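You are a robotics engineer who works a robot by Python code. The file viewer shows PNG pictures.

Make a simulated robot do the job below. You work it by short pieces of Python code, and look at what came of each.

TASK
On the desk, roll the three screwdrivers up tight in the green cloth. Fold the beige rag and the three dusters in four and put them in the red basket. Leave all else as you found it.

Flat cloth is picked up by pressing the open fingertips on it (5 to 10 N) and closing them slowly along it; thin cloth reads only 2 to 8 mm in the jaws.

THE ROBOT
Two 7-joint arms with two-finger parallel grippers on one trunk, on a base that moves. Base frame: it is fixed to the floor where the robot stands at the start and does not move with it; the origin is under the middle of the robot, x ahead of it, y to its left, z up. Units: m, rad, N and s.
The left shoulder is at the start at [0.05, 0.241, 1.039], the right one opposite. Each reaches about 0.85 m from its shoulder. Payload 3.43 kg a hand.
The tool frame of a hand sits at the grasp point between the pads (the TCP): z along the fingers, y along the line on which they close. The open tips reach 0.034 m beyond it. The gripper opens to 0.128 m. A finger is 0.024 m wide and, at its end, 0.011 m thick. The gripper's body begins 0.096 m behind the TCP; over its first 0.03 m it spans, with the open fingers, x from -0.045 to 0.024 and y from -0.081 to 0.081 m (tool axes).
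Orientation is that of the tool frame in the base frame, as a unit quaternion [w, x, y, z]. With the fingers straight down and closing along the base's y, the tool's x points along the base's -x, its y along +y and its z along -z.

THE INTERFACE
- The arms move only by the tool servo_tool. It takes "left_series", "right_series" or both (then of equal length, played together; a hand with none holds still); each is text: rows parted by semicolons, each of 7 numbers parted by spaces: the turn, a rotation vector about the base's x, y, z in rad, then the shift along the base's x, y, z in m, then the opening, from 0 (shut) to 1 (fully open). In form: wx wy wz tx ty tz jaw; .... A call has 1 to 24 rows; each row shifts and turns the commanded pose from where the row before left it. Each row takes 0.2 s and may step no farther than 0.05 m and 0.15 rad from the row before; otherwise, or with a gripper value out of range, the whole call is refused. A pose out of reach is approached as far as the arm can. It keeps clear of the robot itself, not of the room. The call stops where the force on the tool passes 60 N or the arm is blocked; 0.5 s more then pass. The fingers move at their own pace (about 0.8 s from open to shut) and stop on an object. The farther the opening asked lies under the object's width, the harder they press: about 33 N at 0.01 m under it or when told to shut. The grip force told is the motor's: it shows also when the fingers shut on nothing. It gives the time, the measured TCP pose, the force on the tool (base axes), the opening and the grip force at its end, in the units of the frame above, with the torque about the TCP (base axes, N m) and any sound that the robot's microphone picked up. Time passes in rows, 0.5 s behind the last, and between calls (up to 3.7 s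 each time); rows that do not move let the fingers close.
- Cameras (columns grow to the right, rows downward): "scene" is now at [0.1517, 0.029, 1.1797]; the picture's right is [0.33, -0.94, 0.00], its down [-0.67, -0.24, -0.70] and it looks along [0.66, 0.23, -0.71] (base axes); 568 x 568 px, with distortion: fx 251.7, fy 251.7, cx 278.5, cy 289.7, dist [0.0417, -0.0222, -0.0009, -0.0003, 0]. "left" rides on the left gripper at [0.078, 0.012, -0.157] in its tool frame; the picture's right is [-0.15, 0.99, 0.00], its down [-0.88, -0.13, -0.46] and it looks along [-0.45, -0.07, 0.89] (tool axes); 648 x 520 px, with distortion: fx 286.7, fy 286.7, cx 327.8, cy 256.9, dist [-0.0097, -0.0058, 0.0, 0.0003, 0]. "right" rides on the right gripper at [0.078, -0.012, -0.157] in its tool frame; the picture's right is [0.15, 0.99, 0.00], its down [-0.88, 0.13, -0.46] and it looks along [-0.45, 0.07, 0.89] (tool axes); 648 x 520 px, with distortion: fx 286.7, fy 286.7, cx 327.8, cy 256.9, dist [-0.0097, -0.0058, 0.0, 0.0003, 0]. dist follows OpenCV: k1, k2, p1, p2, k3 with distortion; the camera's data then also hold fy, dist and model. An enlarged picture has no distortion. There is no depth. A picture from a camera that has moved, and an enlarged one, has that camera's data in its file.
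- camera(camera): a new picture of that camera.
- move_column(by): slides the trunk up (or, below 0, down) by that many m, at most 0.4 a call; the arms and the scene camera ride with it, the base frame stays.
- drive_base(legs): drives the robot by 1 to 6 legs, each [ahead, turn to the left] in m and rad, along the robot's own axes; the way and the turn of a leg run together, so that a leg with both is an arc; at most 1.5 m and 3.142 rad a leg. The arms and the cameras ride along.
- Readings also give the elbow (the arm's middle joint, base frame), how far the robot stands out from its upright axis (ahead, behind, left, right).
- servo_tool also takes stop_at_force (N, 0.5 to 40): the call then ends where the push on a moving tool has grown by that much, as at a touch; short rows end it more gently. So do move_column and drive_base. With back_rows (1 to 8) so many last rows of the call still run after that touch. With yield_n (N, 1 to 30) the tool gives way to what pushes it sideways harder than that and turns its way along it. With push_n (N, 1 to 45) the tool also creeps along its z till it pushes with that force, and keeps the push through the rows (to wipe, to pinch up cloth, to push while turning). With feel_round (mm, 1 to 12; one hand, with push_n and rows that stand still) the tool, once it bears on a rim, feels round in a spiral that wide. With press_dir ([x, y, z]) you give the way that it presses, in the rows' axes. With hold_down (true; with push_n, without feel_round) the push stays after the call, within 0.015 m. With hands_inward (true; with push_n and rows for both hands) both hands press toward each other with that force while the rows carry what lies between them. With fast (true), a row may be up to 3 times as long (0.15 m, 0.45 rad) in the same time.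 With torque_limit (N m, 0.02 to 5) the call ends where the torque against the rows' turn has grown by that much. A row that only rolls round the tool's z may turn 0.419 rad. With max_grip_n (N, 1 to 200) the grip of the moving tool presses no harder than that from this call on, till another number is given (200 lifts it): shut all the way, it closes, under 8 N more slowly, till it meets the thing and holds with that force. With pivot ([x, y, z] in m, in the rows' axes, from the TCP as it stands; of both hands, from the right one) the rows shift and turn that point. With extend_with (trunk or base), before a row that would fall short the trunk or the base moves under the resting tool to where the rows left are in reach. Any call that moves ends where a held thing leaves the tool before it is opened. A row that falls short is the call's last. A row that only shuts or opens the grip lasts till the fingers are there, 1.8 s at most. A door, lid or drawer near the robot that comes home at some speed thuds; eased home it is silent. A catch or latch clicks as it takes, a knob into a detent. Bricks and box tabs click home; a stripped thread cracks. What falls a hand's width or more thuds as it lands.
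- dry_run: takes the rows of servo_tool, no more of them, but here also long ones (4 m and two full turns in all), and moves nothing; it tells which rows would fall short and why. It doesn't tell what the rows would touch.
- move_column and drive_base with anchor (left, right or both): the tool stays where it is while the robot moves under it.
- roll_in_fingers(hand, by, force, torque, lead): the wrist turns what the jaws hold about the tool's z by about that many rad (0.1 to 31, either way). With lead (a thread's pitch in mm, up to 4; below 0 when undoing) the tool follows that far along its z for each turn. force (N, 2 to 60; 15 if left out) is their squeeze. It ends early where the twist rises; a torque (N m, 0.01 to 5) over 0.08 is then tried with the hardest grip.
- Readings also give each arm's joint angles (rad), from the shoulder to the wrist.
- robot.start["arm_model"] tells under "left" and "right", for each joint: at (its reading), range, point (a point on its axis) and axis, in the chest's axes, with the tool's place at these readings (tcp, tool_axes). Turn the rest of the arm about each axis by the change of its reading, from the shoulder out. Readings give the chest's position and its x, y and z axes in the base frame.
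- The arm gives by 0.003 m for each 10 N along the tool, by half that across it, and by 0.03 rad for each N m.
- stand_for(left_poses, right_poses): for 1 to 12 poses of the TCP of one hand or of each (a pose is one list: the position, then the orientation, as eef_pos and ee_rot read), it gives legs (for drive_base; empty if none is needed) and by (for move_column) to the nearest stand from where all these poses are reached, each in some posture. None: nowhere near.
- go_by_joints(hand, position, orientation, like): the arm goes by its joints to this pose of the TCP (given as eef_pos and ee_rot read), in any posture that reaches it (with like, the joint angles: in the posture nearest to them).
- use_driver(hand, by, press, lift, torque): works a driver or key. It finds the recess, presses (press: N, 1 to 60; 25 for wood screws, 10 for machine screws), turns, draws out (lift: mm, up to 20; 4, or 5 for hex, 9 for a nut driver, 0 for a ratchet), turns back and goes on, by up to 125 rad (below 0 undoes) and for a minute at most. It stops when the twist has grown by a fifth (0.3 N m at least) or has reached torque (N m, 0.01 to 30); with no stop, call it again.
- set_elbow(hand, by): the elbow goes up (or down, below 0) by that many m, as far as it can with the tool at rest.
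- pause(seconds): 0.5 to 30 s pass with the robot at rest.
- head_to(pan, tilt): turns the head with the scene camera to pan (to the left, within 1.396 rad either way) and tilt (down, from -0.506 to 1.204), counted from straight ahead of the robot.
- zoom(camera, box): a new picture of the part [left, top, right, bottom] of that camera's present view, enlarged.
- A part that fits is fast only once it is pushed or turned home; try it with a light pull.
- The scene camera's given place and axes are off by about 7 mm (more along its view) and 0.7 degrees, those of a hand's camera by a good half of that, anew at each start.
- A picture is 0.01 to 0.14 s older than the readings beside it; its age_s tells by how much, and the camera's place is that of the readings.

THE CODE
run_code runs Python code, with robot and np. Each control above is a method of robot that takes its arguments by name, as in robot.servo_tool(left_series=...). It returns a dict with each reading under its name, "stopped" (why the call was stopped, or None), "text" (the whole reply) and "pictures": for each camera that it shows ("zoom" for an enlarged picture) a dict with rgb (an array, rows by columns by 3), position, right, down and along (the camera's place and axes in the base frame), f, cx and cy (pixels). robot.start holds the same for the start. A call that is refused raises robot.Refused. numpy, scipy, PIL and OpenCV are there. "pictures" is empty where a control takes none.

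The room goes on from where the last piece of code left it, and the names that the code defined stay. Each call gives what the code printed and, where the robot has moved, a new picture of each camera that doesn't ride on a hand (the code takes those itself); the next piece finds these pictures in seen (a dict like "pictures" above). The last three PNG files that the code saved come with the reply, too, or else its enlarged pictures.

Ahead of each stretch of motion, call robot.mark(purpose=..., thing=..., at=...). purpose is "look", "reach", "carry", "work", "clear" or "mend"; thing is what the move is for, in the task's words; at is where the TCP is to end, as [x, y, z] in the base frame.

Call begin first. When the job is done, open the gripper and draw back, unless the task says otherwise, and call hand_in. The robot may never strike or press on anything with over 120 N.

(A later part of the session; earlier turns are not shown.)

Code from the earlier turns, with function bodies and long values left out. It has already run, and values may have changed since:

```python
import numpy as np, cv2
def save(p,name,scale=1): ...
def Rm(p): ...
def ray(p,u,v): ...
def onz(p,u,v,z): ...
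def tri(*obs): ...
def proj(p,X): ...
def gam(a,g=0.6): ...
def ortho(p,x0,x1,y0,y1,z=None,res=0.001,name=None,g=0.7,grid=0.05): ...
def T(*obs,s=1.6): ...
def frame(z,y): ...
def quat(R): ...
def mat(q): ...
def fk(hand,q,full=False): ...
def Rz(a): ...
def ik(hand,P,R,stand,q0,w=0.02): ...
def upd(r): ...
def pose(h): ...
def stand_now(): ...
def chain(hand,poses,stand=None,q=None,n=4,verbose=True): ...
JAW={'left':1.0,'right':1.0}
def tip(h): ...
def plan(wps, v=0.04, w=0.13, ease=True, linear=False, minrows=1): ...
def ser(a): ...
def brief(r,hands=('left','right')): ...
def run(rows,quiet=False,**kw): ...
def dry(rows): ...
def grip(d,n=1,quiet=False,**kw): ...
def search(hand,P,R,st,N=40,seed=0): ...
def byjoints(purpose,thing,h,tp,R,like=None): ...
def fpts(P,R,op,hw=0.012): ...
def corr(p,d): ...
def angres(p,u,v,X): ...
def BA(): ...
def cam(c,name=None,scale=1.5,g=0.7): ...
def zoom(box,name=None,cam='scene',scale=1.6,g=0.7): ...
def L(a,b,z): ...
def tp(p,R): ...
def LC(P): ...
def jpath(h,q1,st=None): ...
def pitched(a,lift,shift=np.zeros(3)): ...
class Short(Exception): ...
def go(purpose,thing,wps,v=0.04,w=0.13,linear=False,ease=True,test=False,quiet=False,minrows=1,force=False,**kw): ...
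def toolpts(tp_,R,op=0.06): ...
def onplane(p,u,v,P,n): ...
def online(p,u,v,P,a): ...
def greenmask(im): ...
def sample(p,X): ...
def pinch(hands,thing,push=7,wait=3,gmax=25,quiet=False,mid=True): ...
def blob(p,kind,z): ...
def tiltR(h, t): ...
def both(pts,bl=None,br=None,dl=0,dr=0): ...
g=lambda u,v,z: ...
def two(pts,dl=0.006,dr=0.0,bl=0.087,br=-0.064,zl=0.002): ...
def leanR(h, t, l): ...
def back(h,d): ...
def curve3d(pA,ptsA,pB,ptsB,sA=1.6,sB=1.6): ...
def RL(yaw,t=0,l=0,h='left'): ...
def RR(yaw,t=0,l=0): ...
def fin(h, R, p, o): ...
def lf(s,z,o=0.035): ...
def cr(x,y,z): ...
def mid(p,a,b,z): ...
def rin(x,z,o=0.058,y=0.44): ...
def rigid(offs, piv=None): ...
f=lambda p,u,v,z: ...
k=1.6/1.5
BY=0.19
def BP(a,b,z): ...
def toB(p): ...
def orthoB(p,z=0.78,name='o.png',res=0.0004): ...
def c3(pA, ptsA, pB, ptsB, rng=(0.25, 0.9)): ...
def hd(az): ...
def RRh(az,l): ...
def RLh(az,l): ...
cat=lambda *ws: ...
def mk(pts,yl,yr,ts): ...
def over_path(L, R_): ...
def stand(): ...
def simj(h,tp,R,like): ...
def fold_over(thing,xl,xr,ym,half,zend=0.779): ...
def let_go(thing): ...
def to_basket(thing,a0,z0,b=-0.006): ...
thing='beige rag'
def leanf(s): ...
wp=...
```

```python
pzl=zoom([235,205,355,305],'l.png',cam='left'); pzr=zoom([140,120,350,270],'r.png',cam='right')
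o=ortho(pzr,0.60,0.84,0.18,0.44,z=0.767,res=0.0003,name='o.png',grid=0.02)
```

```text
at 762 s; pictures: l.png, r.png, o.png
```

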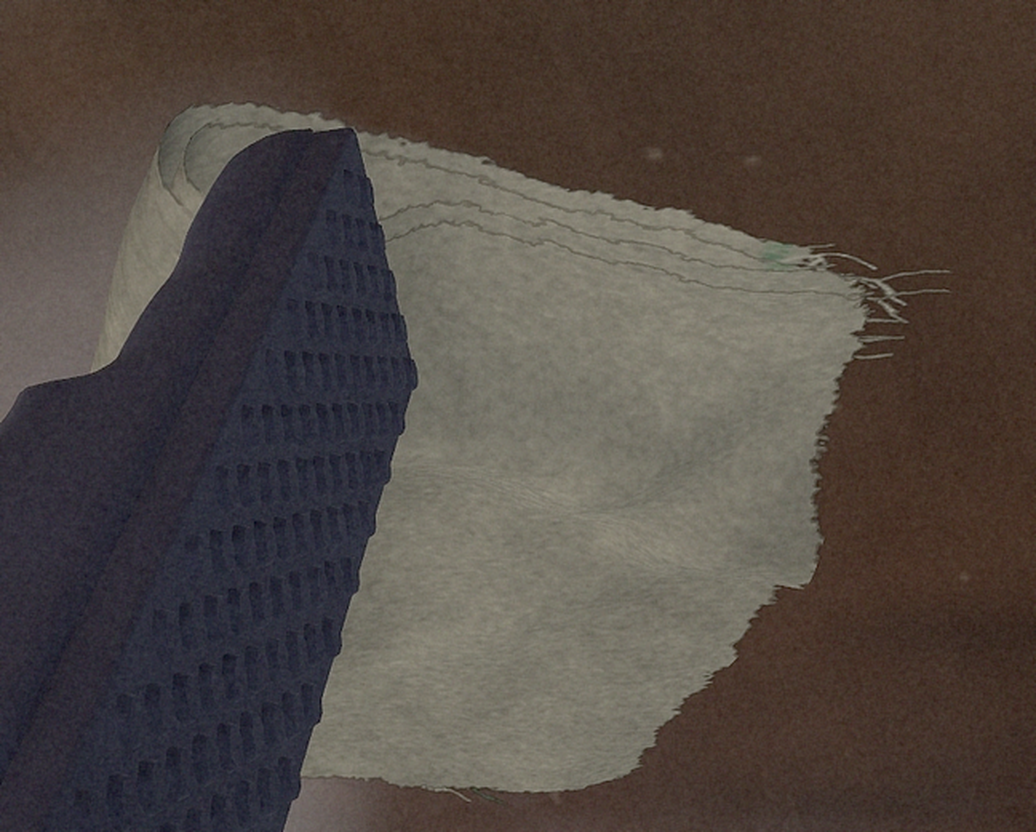

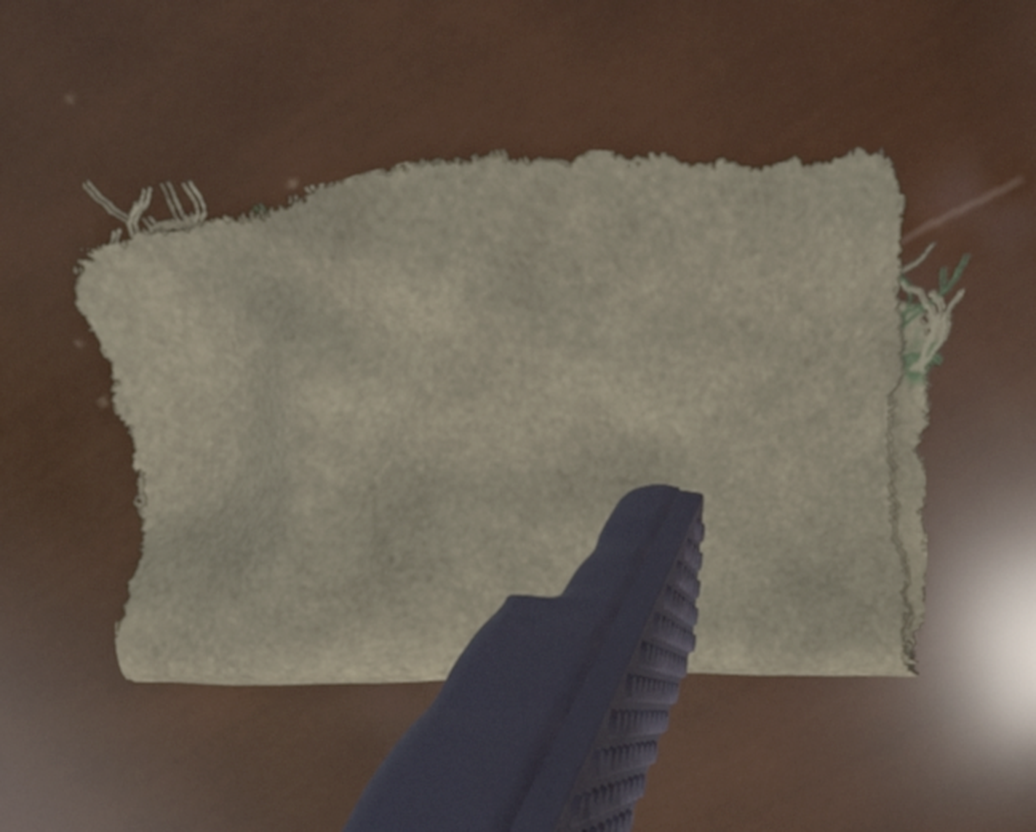

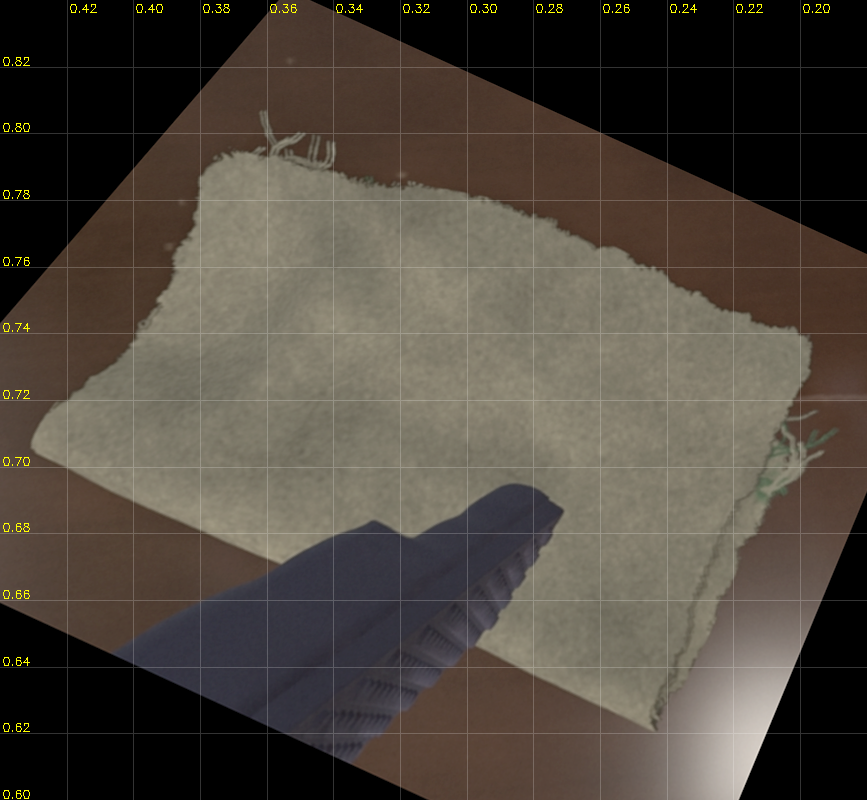

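```python
go('reach',thing,{'right':[([0.704,0.285,0.84],RR(1.1,0,0),0.072),([0.710,0.310,0.795],RR(1.13,0,0),0.074),([0.710,0.310,0.770],RR(1.13,0,0),0.074)]},v=0.03,quiet=True)
r=pinch(['right'],thing,push=8,wait=2,gmax=14)
ps=zoom([145,270,265,380],'s.png'); pr=cam('right','r.png'); pl=zoom([235,205,385,325],'l.png',cam='left')
```

```text
Traceback (most recent call last):
  File "code292", line 1, in <module>
    go('reach',thing,{'right':[([0.704,0.285,0.84],RR(1.1,0,0),0.072),([0.710,0.310,0.795],RR(1.13,0,0),0.074),([0.710,0.310,0.770],RR(1.13,0,0),0.074)]},v=0.03,quiet=True)
    ~~^^^^^^^^^^^^^^^^^^^^^^^^^^^^^^^^^^^^^^^^^^^^^^^^^^^^^^^^^^^^^^^^^^^^^^^^^^^^^^^^^^^^^^^^^^^^^^^^^^^^^^^^^^^^^^^^^^^^^^^^^^^^^^^^^^^^^^^^^^^^^^^^^^^^^^^^^^^^^^^^^^^^^^
  File "code36", line 6, in go
    if 'short' in t and not force: raise Short(t)
                                   ^^^^^^^^^^^^^^
Short: right hand would fall short: row 6 (row 6: the arm would meet the robot's body; short by 0.029 m and 0.017 rad; no clear posture reaches the last pose from here; it does with the base 0.1 m ahead and 0.0 to the left; it does with the tool turned by [0.244, -0.105, 0.0] rad about the base axes; with extend_with the robot looks for a place from which the rows are in reach)
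at 762 s; pictures: scene
```

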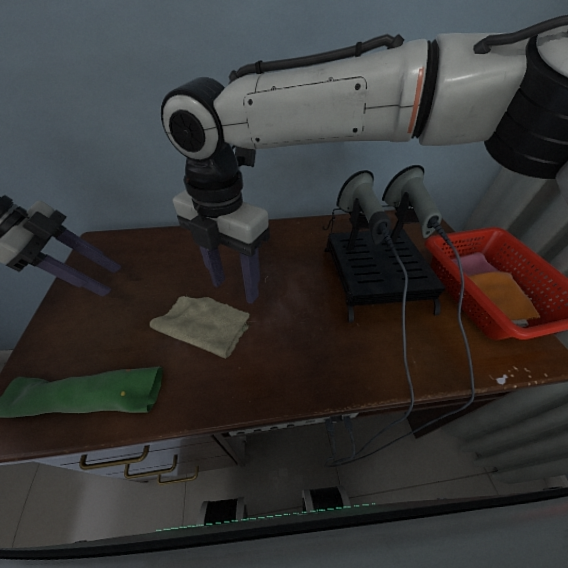

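```python
for (x,y,l) in [(0.710,0.310,0.1),(0.710,0.310,0.2),(0.710,0.310,0.3),(0.710,0.310,-0.15),(0.716,0.307,0),(0.704,0.296,0),(0.700,0.288,0)]:
    print(x,y,l,end=' ')
    go('reach',thing,{'right':[([x-0.006,y-0.025,0.84],RR(1.1,0,l*0.7),0.072),([x,y,0.795],RR(1.13,0,l),0.074),([x,y,0.765],RR(1.13,0,l),0.074)]},v=0.03,test=True)
```

```text
0.71 0.31 0.1 8 rows right hand would fall short: row 6, 8 (row 6: the arm would meet the robot's body; short by 0.029 m and 0.017 rad; no clear posture reaches the last pose from here; it does with the base 0.1 m ahead and 0.0 to the left; it does with the tool turned by [0.244, -0.105, -0.035] rad about the base axes; with extend_with the robot looks for a place from which the rows are in reach)
0.71 0.31 0.2 8 rows right hand would fall short: row 6, 7, 8 (row 6: the arm would meet the robot's body; short by 0.028 m and 0.035 rad; no clear posture reaches the last pose from here; it does with the base 0.1 m ahead and 0.0 to the left; it does with the tool turned by [0.227, -0.105, -0.052] rad about the base axes; with extend_with the robot looks for a place from which the rows are in reach)
0.71 0.31 0.3 8 rows right hand would fall short: row 5, 6, 7, 8 (row 5: the arm would meet the robot's body; short by 0.007 m and 0.017 rad; no clear posture reaches the last pose from here; it does with the base 0.1 m ahead and 0.0 to the left; it does with the tool turned by [0.087, -0.244, -0.052] rad about the base axes; with extend_with the robot looks for a place from which the rows are in reach)
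0.71 0.31 -0.15 8 rows right hand would fall short: row 6, 7, 8 (row 6: the arm would meet the robot's body; short by 0.025 m and 0.035 rad; no clear posture reaches the last pose from here; it does with the base 0.1 m ahead and 0.0 to the left; it does with the tool turned by [0.227, -0.105, 0.035] rad about the base axes; with extend_with the robot looks for a place from which the rows are in reach)
0.716 0.307 0 8 rows right hand would fall short: row 6, 7, 8 (row 6: the arm would meet the robot's body; short by 0.02 m and 0.017 rad; no clear posture reaches the last pose from here; it does with the base 0.1 m ahead and 0.0 to the left; it does with the tool turned by [0.244, -0.105, 0.0] rad about the base axes; with extend_with the robot looks for a place from which the rows are in reach)
0.704 0.296 0 8 rows every row is in reach
0.7 0.288 0 8 rows every row is in reach
at 762 s; pictures: scene
```

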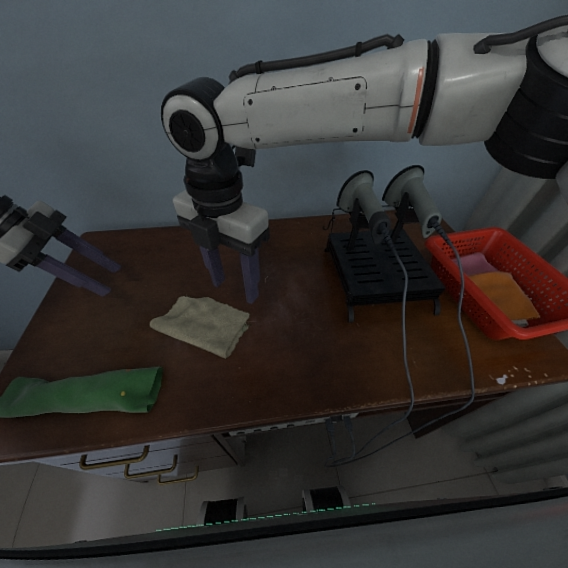

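```python
u_=np.array([np.cos(1.13),np.sin(1.13),0]); Rr=RR(1.13,0,0)
p0=np.array([0.700,0.288,0.7685])
go('reach',thing,{'right':[([0.696,0.265,0.83],RR(1.1,0,0),0.072),(p0+[0,0,0.022],Rr,0.074),(p0,Rr,0.074)]},v=0.03,quiet=True)
robot.mark(purpose='carry',thing=thing,at=[float(x) for x in p0-0.04*u_+[0,0,0.034]])
j=JAW['right']
rows=np.array([[0,0,0,0,0,0,j]]*2+[[0,0,0,*(-u_*d),j] for d in (0.008,0.012,0.012,0.008)])
r=run({'right':rows},False,push_n=5)
ps=zoom([145,270,275,390],'s.png'); pr=cam('right','r.png')
```

```text
right tip [0.684  0.2532 0.7669] z [ 0.    0.01 -1.  ] y [-0.43 -0.9  -0.01] F [3.4, 2.3, 3.8] open 0.0738 grip 0.0 q [ 1.61 -0.14 -1.96  1.17  1.77 -1.22 -1.37] elb [0.596, -0.02, 1.134]
t 765.7 stopped None chest z 1.1286 ["right joints allow a turn about the tool's z of: [4.363, -1.571]", 'stops so far: 2']
at 766 s; pictures: scene, s.png, r.png
```

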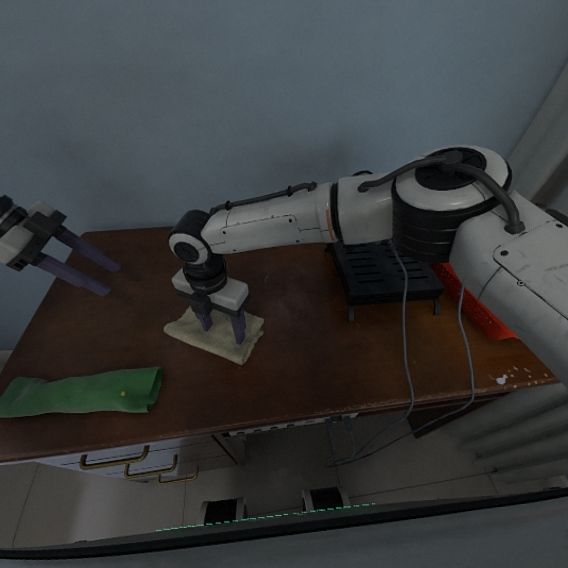

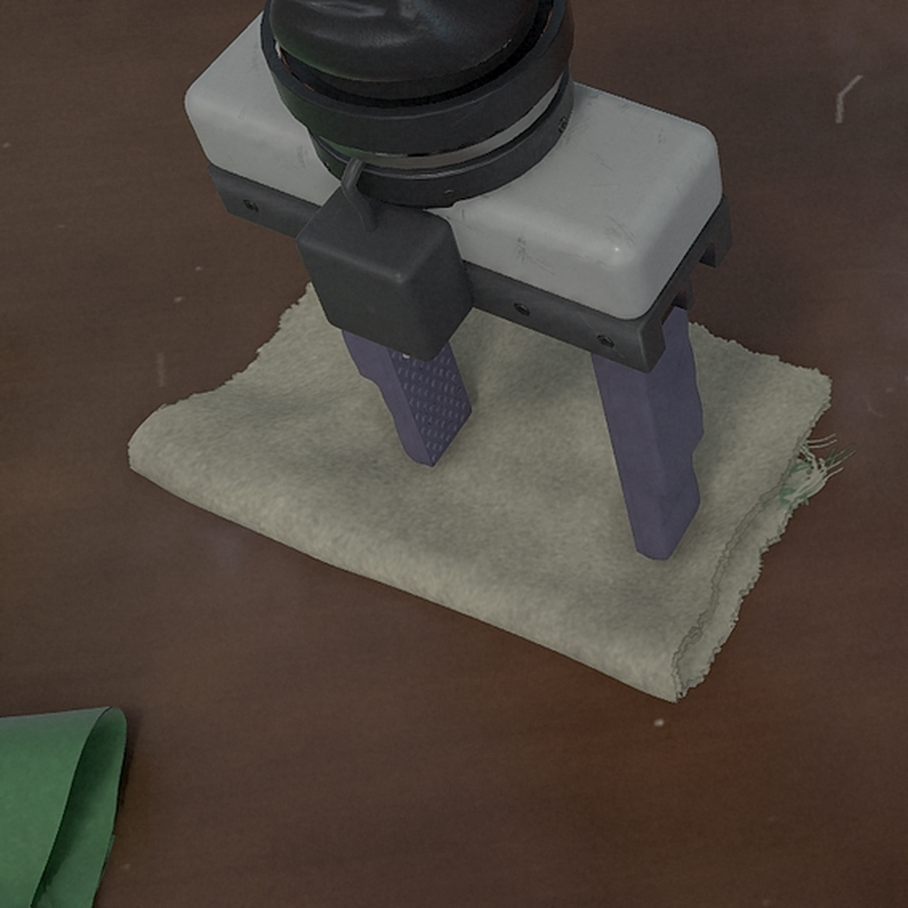

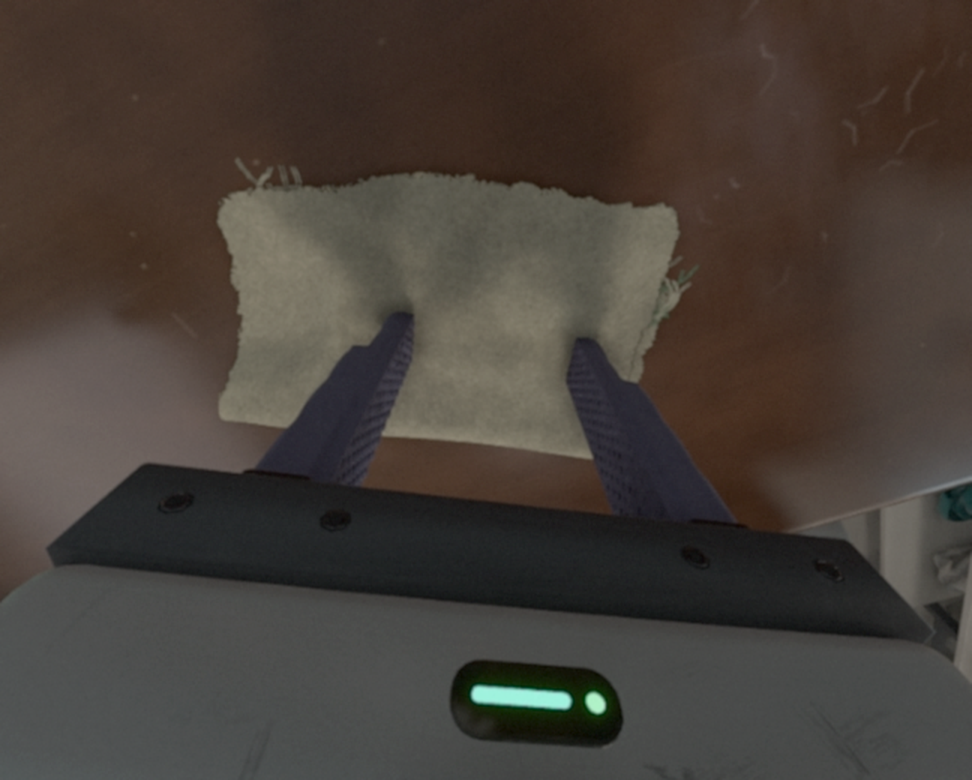

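```python
n_=np.array([u_[1],-u_[0],0]); t0=tip('right')
def un(P): return np.round([(P-t0)@u_,(P-t0)@n_,P[2]],4)
for nm,(u,v,z) in dict(ff=(220,415,0.778),fm=(238,330,0.768),fe=(219,212,0.768),nt=(676,212,0.766),nm=(655,300,0.768),nb=(655,335,0.763),nthr=(688,290,0.763),free=(460,176,0.765),fold=(480,442,0.772)).items():
    print(nm,un(onz(pr,u/1.5,v/1.5,z)))
print(un(onz(ps,678/1.6,700/1.6,0.766)),un(onz(ps,742/1.6,590/1.6,0.762)),un(onz(ps,129/1.6,455/1.6,0.772)))
```

```text
Traceback (most recent call last):
  File "code295", line 4, in <module>
    print(nm,un(onz(pr,u/1.5,v/1.5,z)))
                ~~~^^^^^^^^^^^^^^^^^^
  File "code3", line 11, in onz
    o,w=ray(p,u,v); return o+w*(z-o[2])/w[2]
        ~~~^^^^^^^
  File "code3", line 7, in ray
    xy=cv2.undistortPoints(np.array([[[u,v]]],float),K(p),np.array(d,float))[0,0]
                                                     ~^^^
TypeError: 'numpy.ndarray' object is not callable
at 766 s; pictures: none, as the robot has not moved
```

```python
def K(p): return np.array([[p['f'],0,p['cx']],[0,p.get('fy',p['f']),p['cy']],[0,0,1.]])
for nm,(u,v,z) in dict(ff=(220,415,0.778),fm=(238,330,0.768),fe=(219,212,0.768),nt=(676,212,0.766),nm=(655,300,0.768),nb=(655,335,0.763),nthr=(688,290,0.763),free=(460,176,0.765),fold=(480,442,0.772)).items():
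    print(nm,un(onz(pr,u/1.5,v/1.5,z)))
print(un(onz(ps,678/1.6,700/1.6,0.766)),un(onz(ps,742/1.6,590/1.6,0.762)),un(onz(ps,129/1.6,455/1.6,0.772)))
```

```text
ff [ 0.1255 -0.05    0.778 ]
fm [ 0.1175 -0.0084  0.768 ]
fe [0.1199 0.0431 0.768 ]
nt [-0.0677  0.0705  0.766 ]
nm [-0.0698  0.0337  0.768 ]
nb [-0.0771  0.0163  0.763 ]
nthr [-0.0853  0.0394  0.763 ]
free [0.0227 0.0706 0.765 ]
fold [-0.0021 -0.0504  0.772 ]
[-0.0728 -0.0499  0.766 ] [-0.0726 -0.0089  0.762 ] [ 0.1273 -0.0494  0.772 ]
at 766 s; pictures: none, as the robot has not moved
```

```python
c_=t0+0.025*u_; c_[2]=0
go('reach',thing,{'right':[(t0+[0,0,0.014]+0.002*u_,Rr,None),(c_+[0,0,0.785]-0.004*u_,Rr,None),(c_+[0,0,0.7695],Rr,None)]},v=0.015,quiet=True)
r=pinch(['right'],thing,push=8,wait=2,gmax=14)
ps=zoom([155,280,275,390],'s.png'); pr=cam('right','r.png'); pl=zoom([235,225,385,345],'l.png',cam='left')
```

```text
right tip [0.6944 0.2746 0.7663] z [ 0. -0. -1.] y [-0.42 -0.91  0.  ] F [0.0, -1.2, 6.9] open 0.0111 grip 14.1 q [ 1.57 -0.24 -1.93  1.    1.76 -1.28 -1.45] elb [0.587, 0.008, 1.12]
t 771.9 stopped None chest z 1.1286 ["right joints allow a turn about the tool's z of: [4.014, -1.571]", 'stops so far: 2']
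at 772 s; pictures: scene, s.png, r.png, l.png
```

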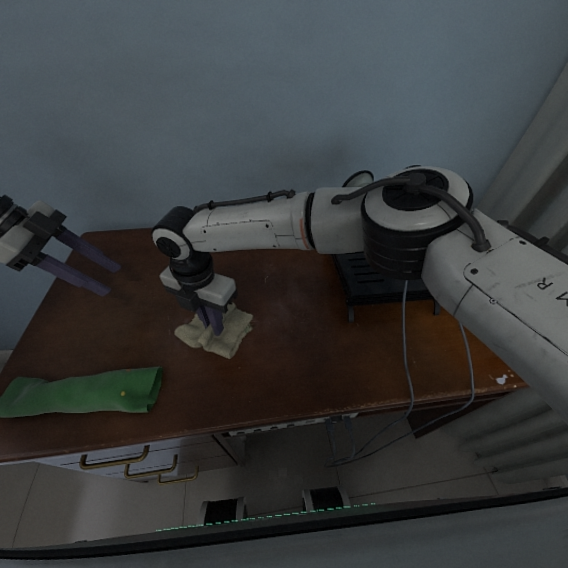

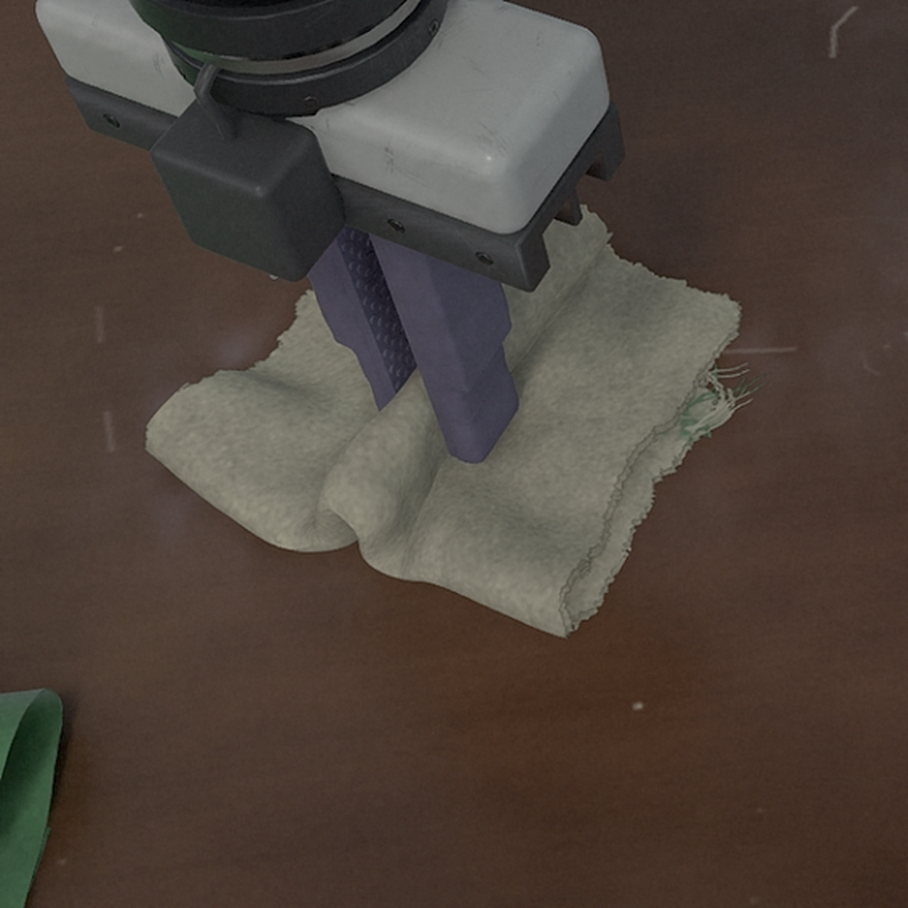

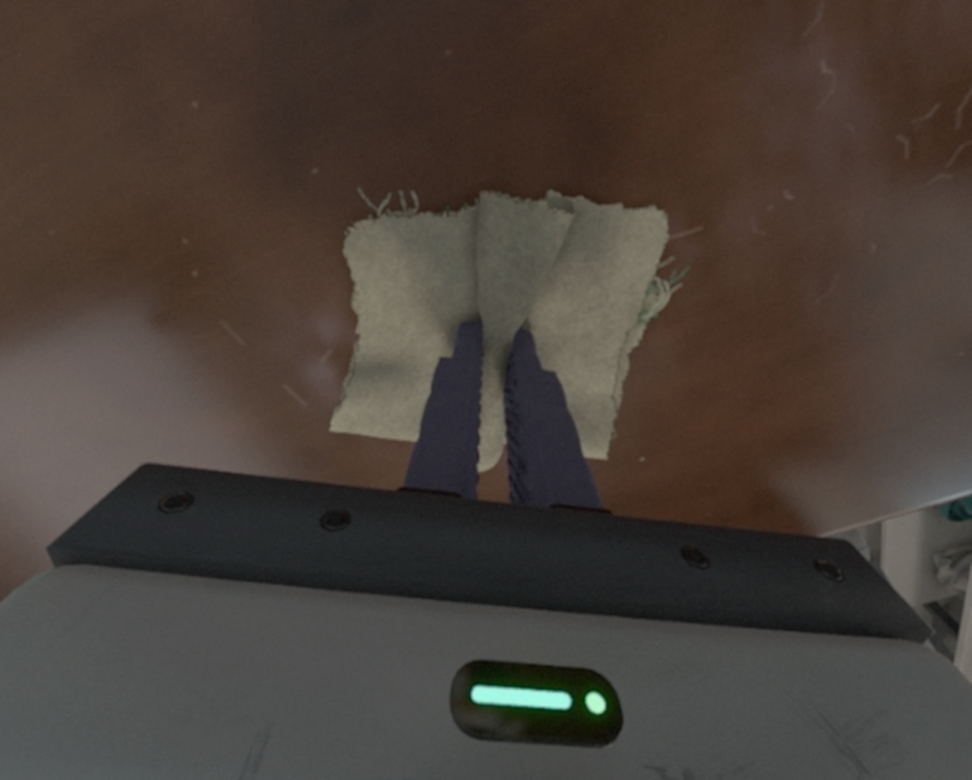

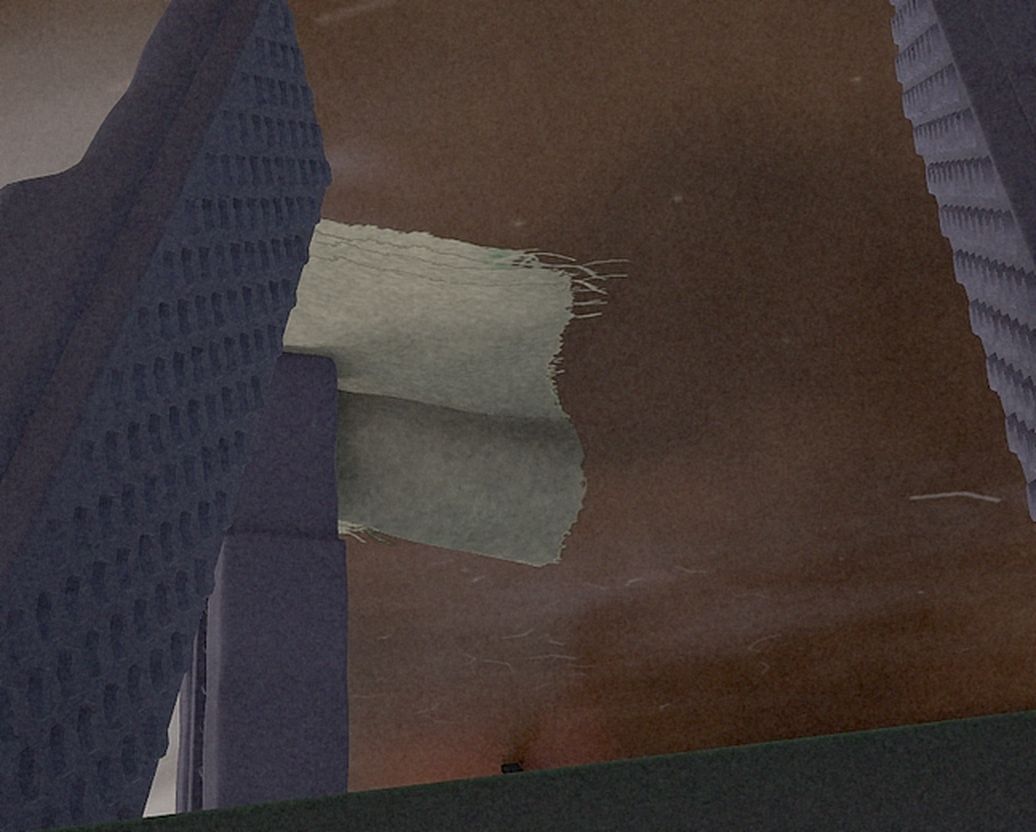

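```python
robot.mark(purpose='work',thing=thing,at=[float(x) for x in pose('right')[0]+[0,0,0.003]])
r=run({'right':np.array([[0,0,0,0,0,0.0012,0],[0,0,0,0,0,0.001,0],[0,0,0,0,0,0,0]])},False,max_grip_n=200)
t1=tip('right')
go('work',thing,{'right':[(t1+[0,0,0.028],Rr,None),([0.692,0.268,0.84],RR(1.13,0,0),None),([0.686,0.25,0.895],RR(1.12,0,0),None)]},v=0.018)
ps=zoom([165,230,295,380],'s.png'); pr=cam('right','r.png'); pl=cam('left','l.png')
```

```text
right tip [0.6942 0.2745 0.7671] z [-0. -0. -1.] y [-0.43 -0.9   0.  ] F [0.8, -0.8, 3.3] open 0.0094 grip 32.5 q [ 1.57 -0.23 -1.92  1.    1.76 -1.28 -1.44] elb [0.587, 0.007, 1.12]
t 772.9 stopped None chest z 1.1286 ["right joints allow a turn about the tool's z of: [4.189, -1.571]", 'stops so far: 2']
right tip [0.6854 0.25   0.8924] z [-0.  0. -1.] y [-0.43 -0.9   0.  ] F [1.9, -1.2, -1.4] open 0.0092 grip 33.6 q [ 1.8  -0.09 -1.77  1.2   1.86 -1.45 -1.38] elb [0.592, -0.034, 1.192]
t 775.4 stopped None chest z 1.1281 ["right joints allow a turn about the tool's z of: [4.363, -1.571]", 'stops so far: 2']
at 776 s; pictures: scene, s.png, r.png, l.png
```

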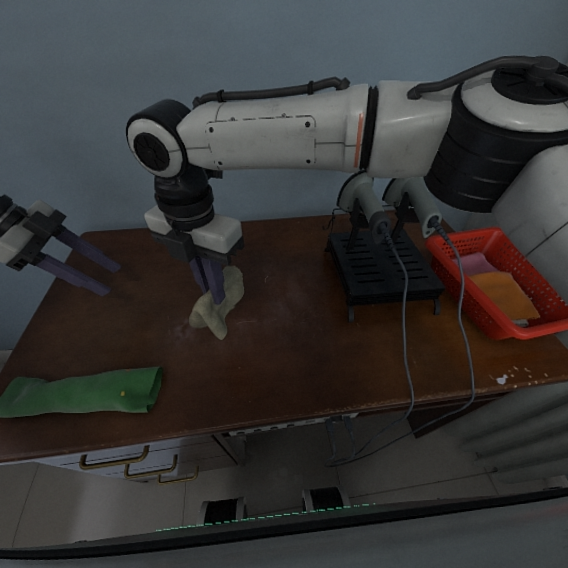

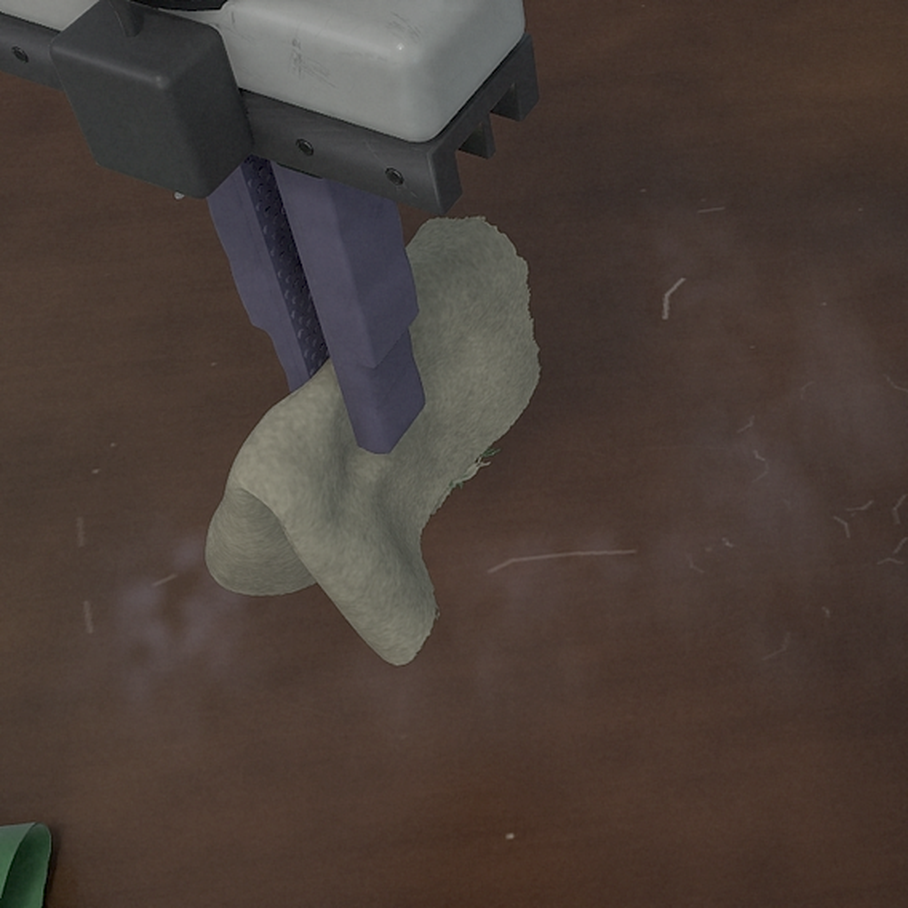

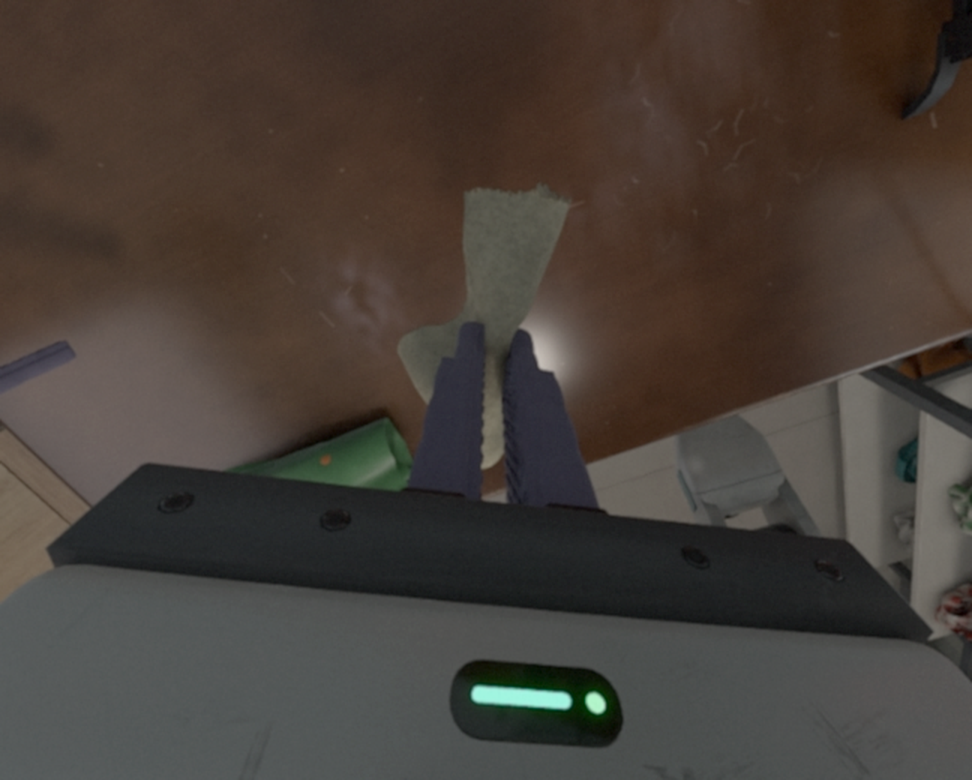

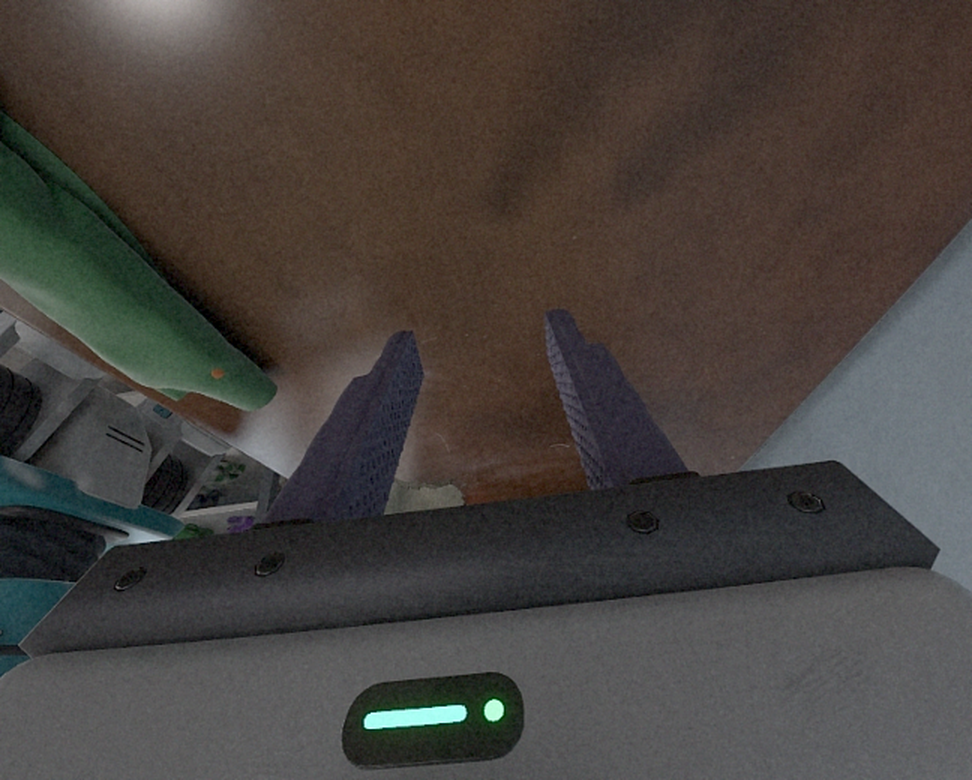

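```python
b=0.008
wp={'right':[([0.655,0.14,1.01],RR(0.9,0,0),None),([0.62,-0.05,1.065],RR(0.55,0,0),None),([0.63,-0.27,1.06],RR(0.25,-0.08,0),None),([0.72,-0.385,1.01],RR(BY,-0.25,0),None),(BP(0.035,b,0.945),RR(BY,-0.45,0),None),(BP(0.06,b,0.90),RR(BY,-0.55,0),None)]}
if go('carry',thing,wp,v=0.042,test=True):
    go('carry',thing,wp,v=0.042)
    ps=zoom([430,190,568,338],'s.png'); pr=cam('right','r.png')
```

```text
23 rows every row is in reach
right tip [ 0.835  -0.3827  0.8995] z [ 0.51  0.09 -0.86] y [-0.84 -0.16 -0.52] F [0.6, -1.1, -0.3] open 0.0092 grip 33.5 q [ 1.86  1.35 -1.93  1.32  1.75 -0.98 -1.77] elb [0.397, -0.392, 1.147]
t 781.2 stopped None chest z 1.1286 ["right joints allow a turn about the tool's z of: [4.712, -1.222]", 'stops so far: 2']
at 782 s; pictures: scene, s.png, r.png
```

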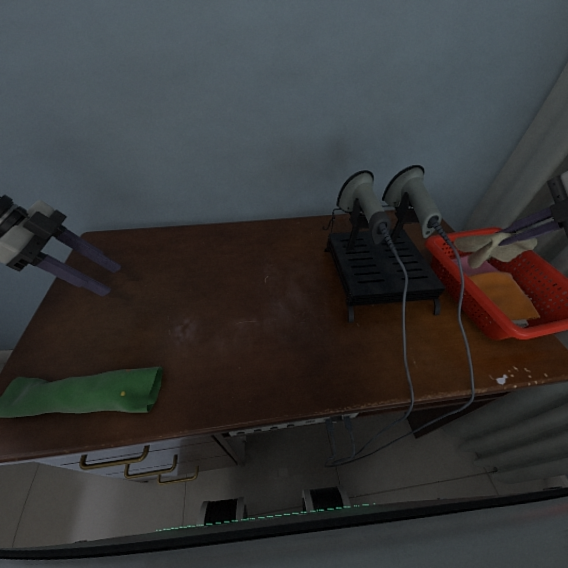

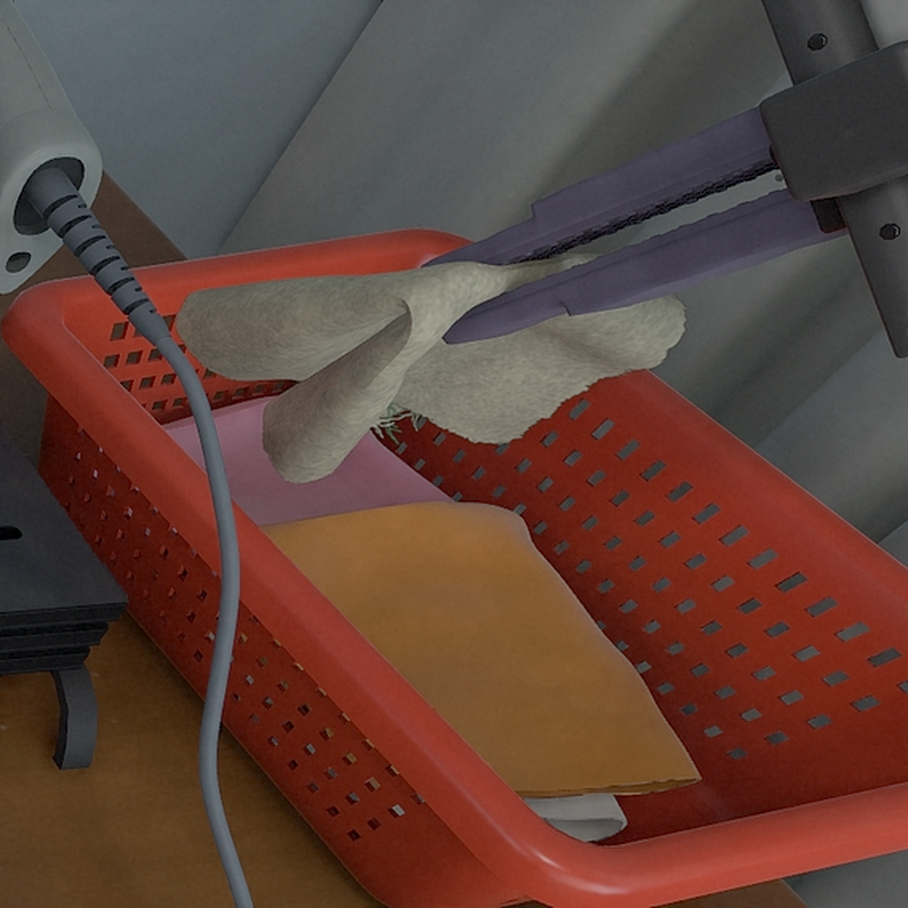

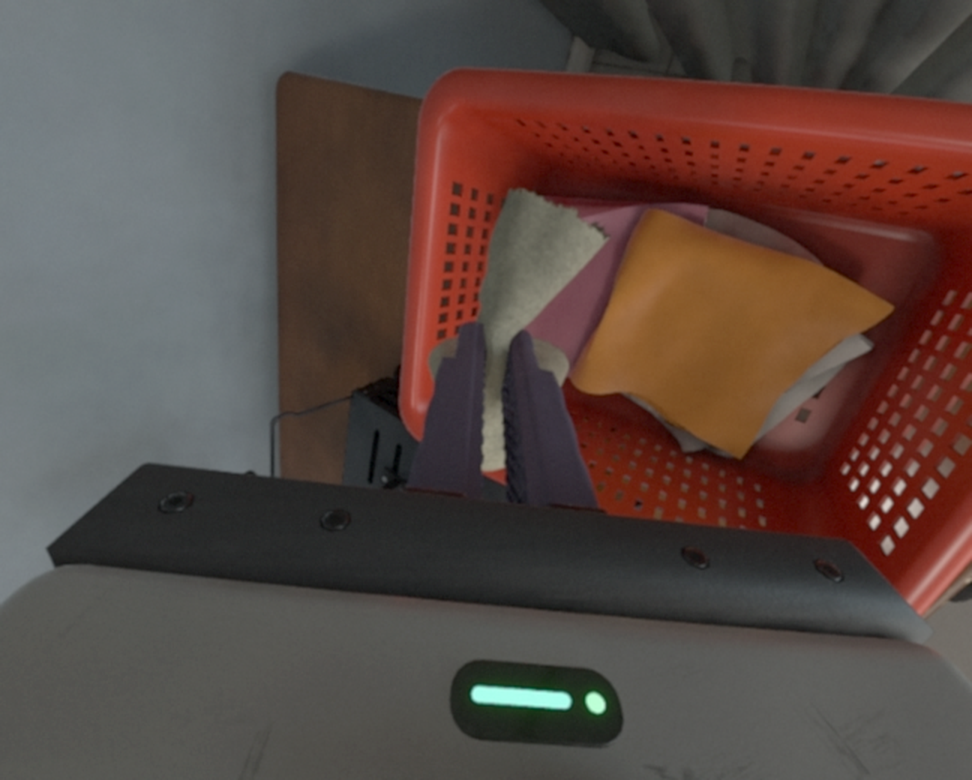

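```python
for nm,a,c in [('far',(185,318),(433,360)),('near',(300,478),(566,362)),('free top',(682,325),(605,235))]:
    Q,e=T((ps,*a),(pr,c[0]*k,c[1]*k)); print(nm,toB(Q),e)
print(toB(tip('right')))
for nm,a,c in [('orange far right',(520,512),(648,209)),('orange near right',(700,780),(893,309))]:
    Q,e=T((ps,*a),(pr,c[0]*k,c[1]*k)); print(nm,toB(Q),e)
```

```text
far [0.123  0.0482 0.8516] [0.0033, 0.0033]
near [0.0472 0.0322 0.8218] [0.001, 0.001]
free top [ 0.0206 -0.0517  0.9051] [0.003, 0.003]
[0.0595 0.0072 0.8995]
orange far right [ 0.0245 -0.0631  0.8062] [0.0015, 0.0015]
orange near right [-0.0984 -0.0379  0.7934] [0.0002, 0.0002]
at 782 s; pictures: none, as the robot has not moved
```

```python
b=0.005
pts=[(0.070,0.878,-0.62),(0.064,0.860,-0.65),(0.043,0.845,-0.68),(0.020,0.834,-0.68),(0.006,0.828,-0.68)]
wp={'right':[(BP(a,b,z),RR(BY,t,0),None) for a,z,t in pts]}
go('carry',thing,wp,v=0.014)
ps=zoom([430,190,568,338],'s.png'); pr=cam('right','r.png')
```

```text
right tip [ 0.784  -0.3944  0.8276] z [ 0.62  0.12 -0.78] y [-0.76 -0.15 -0.63] F [2.1, -0.1, -0.8] open 0.009 grip 32.8 q [ 1.66  1.58 -1.95  1.53  1.78 -0.62 -1.88] elb [0.329, -0.408, 1.123]
t 783.8 stopped None chest z 1.1286 ["right joints allow a turn about the tool's z of: [4.887, -1.047]", 'stops so far: 2']
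at 784 s; pictures: scene, s.png, r.png
```

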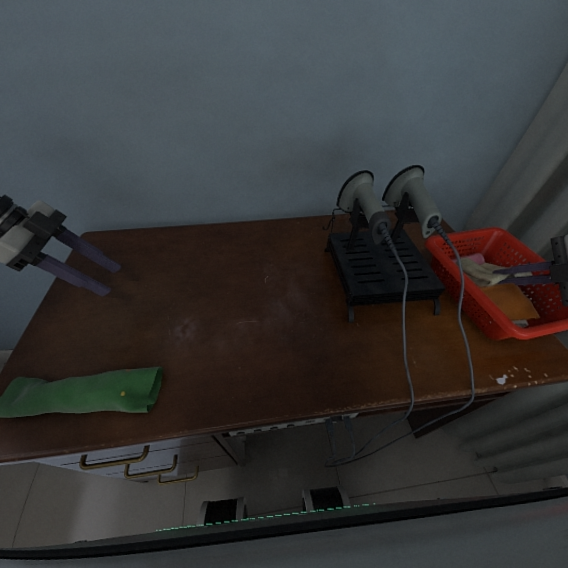

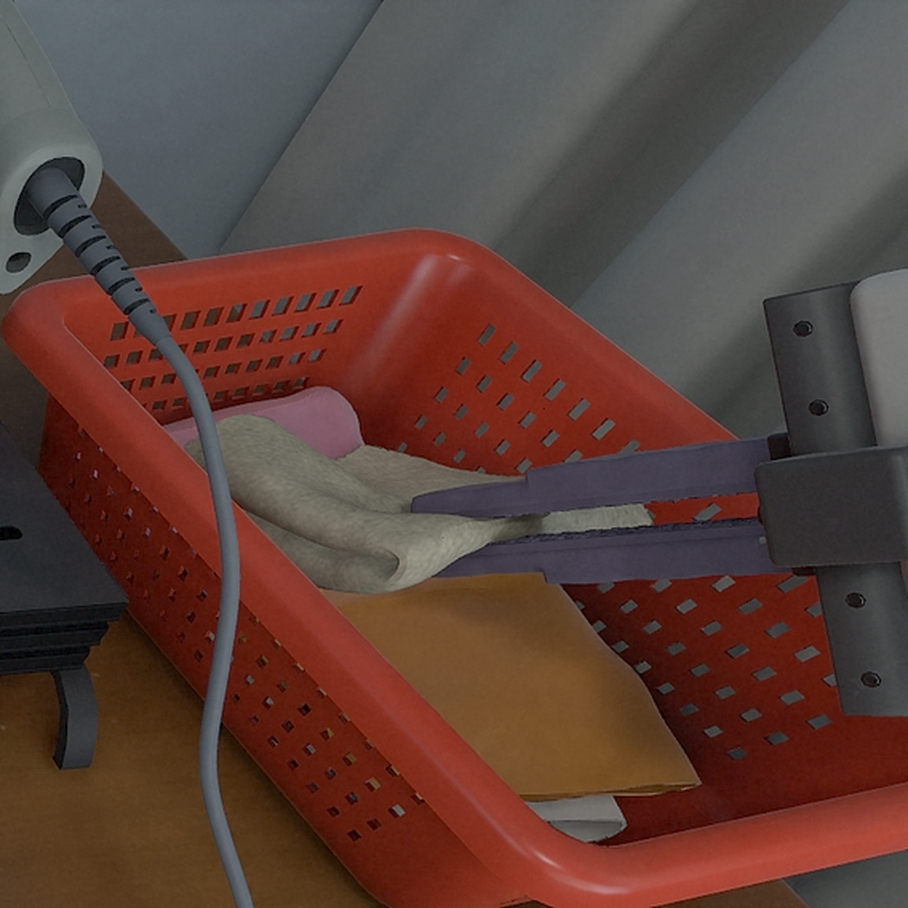

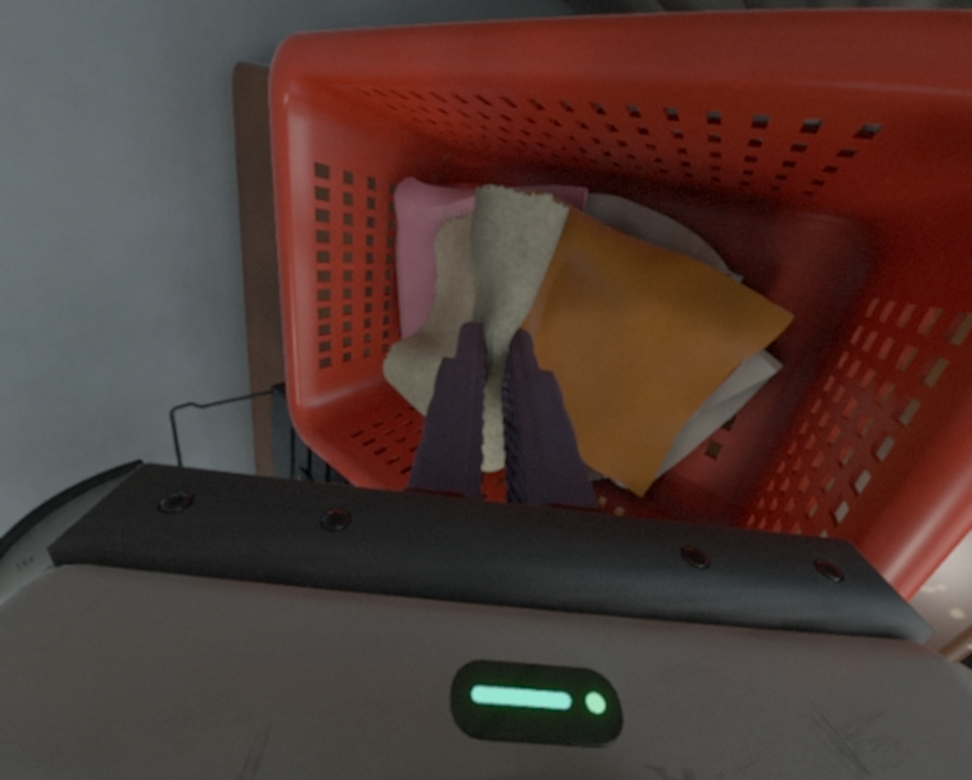

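```python
robot.mark(purpose='clear',thing=thing,at=[float(x) for x in pose('right')[0]])
grip({'right':0.03},quiet=True)
go('clear',thing,{'right':[(BP(-0.018,b,0.843),RR(BY,-0.68,0),None),(BP(-0.045,b,0.875),RR(BY,-0.6,0),None),(BP(-0.055,b,0.93),RR(BY,-0.35,0),None)]},v=0.02)
ps=zoom([430,200,568,348],'s.png'); pr=cam('right','r.png')
```

```text
right tip [ 0.7226 -0.4067  0.9303] z [ 0.34  0.06 -0.94] y [-0.92 -0.18 -0.35] F [0.9, -1.0, -2.1] open 0.0299 grip 0.1 q [ 1.77  1.56 -1.6   1.52  1.63 -1.4  -1.75] elb [0.335, -0.407, 1.132]
t 786.8 stopped None chest z 1.1286 ["right joints allow a turn about the tool's z of: [4.712, -1.222]", 'stops so far: 2']
at 787 s; pictures: scene, s.png, r.png
```

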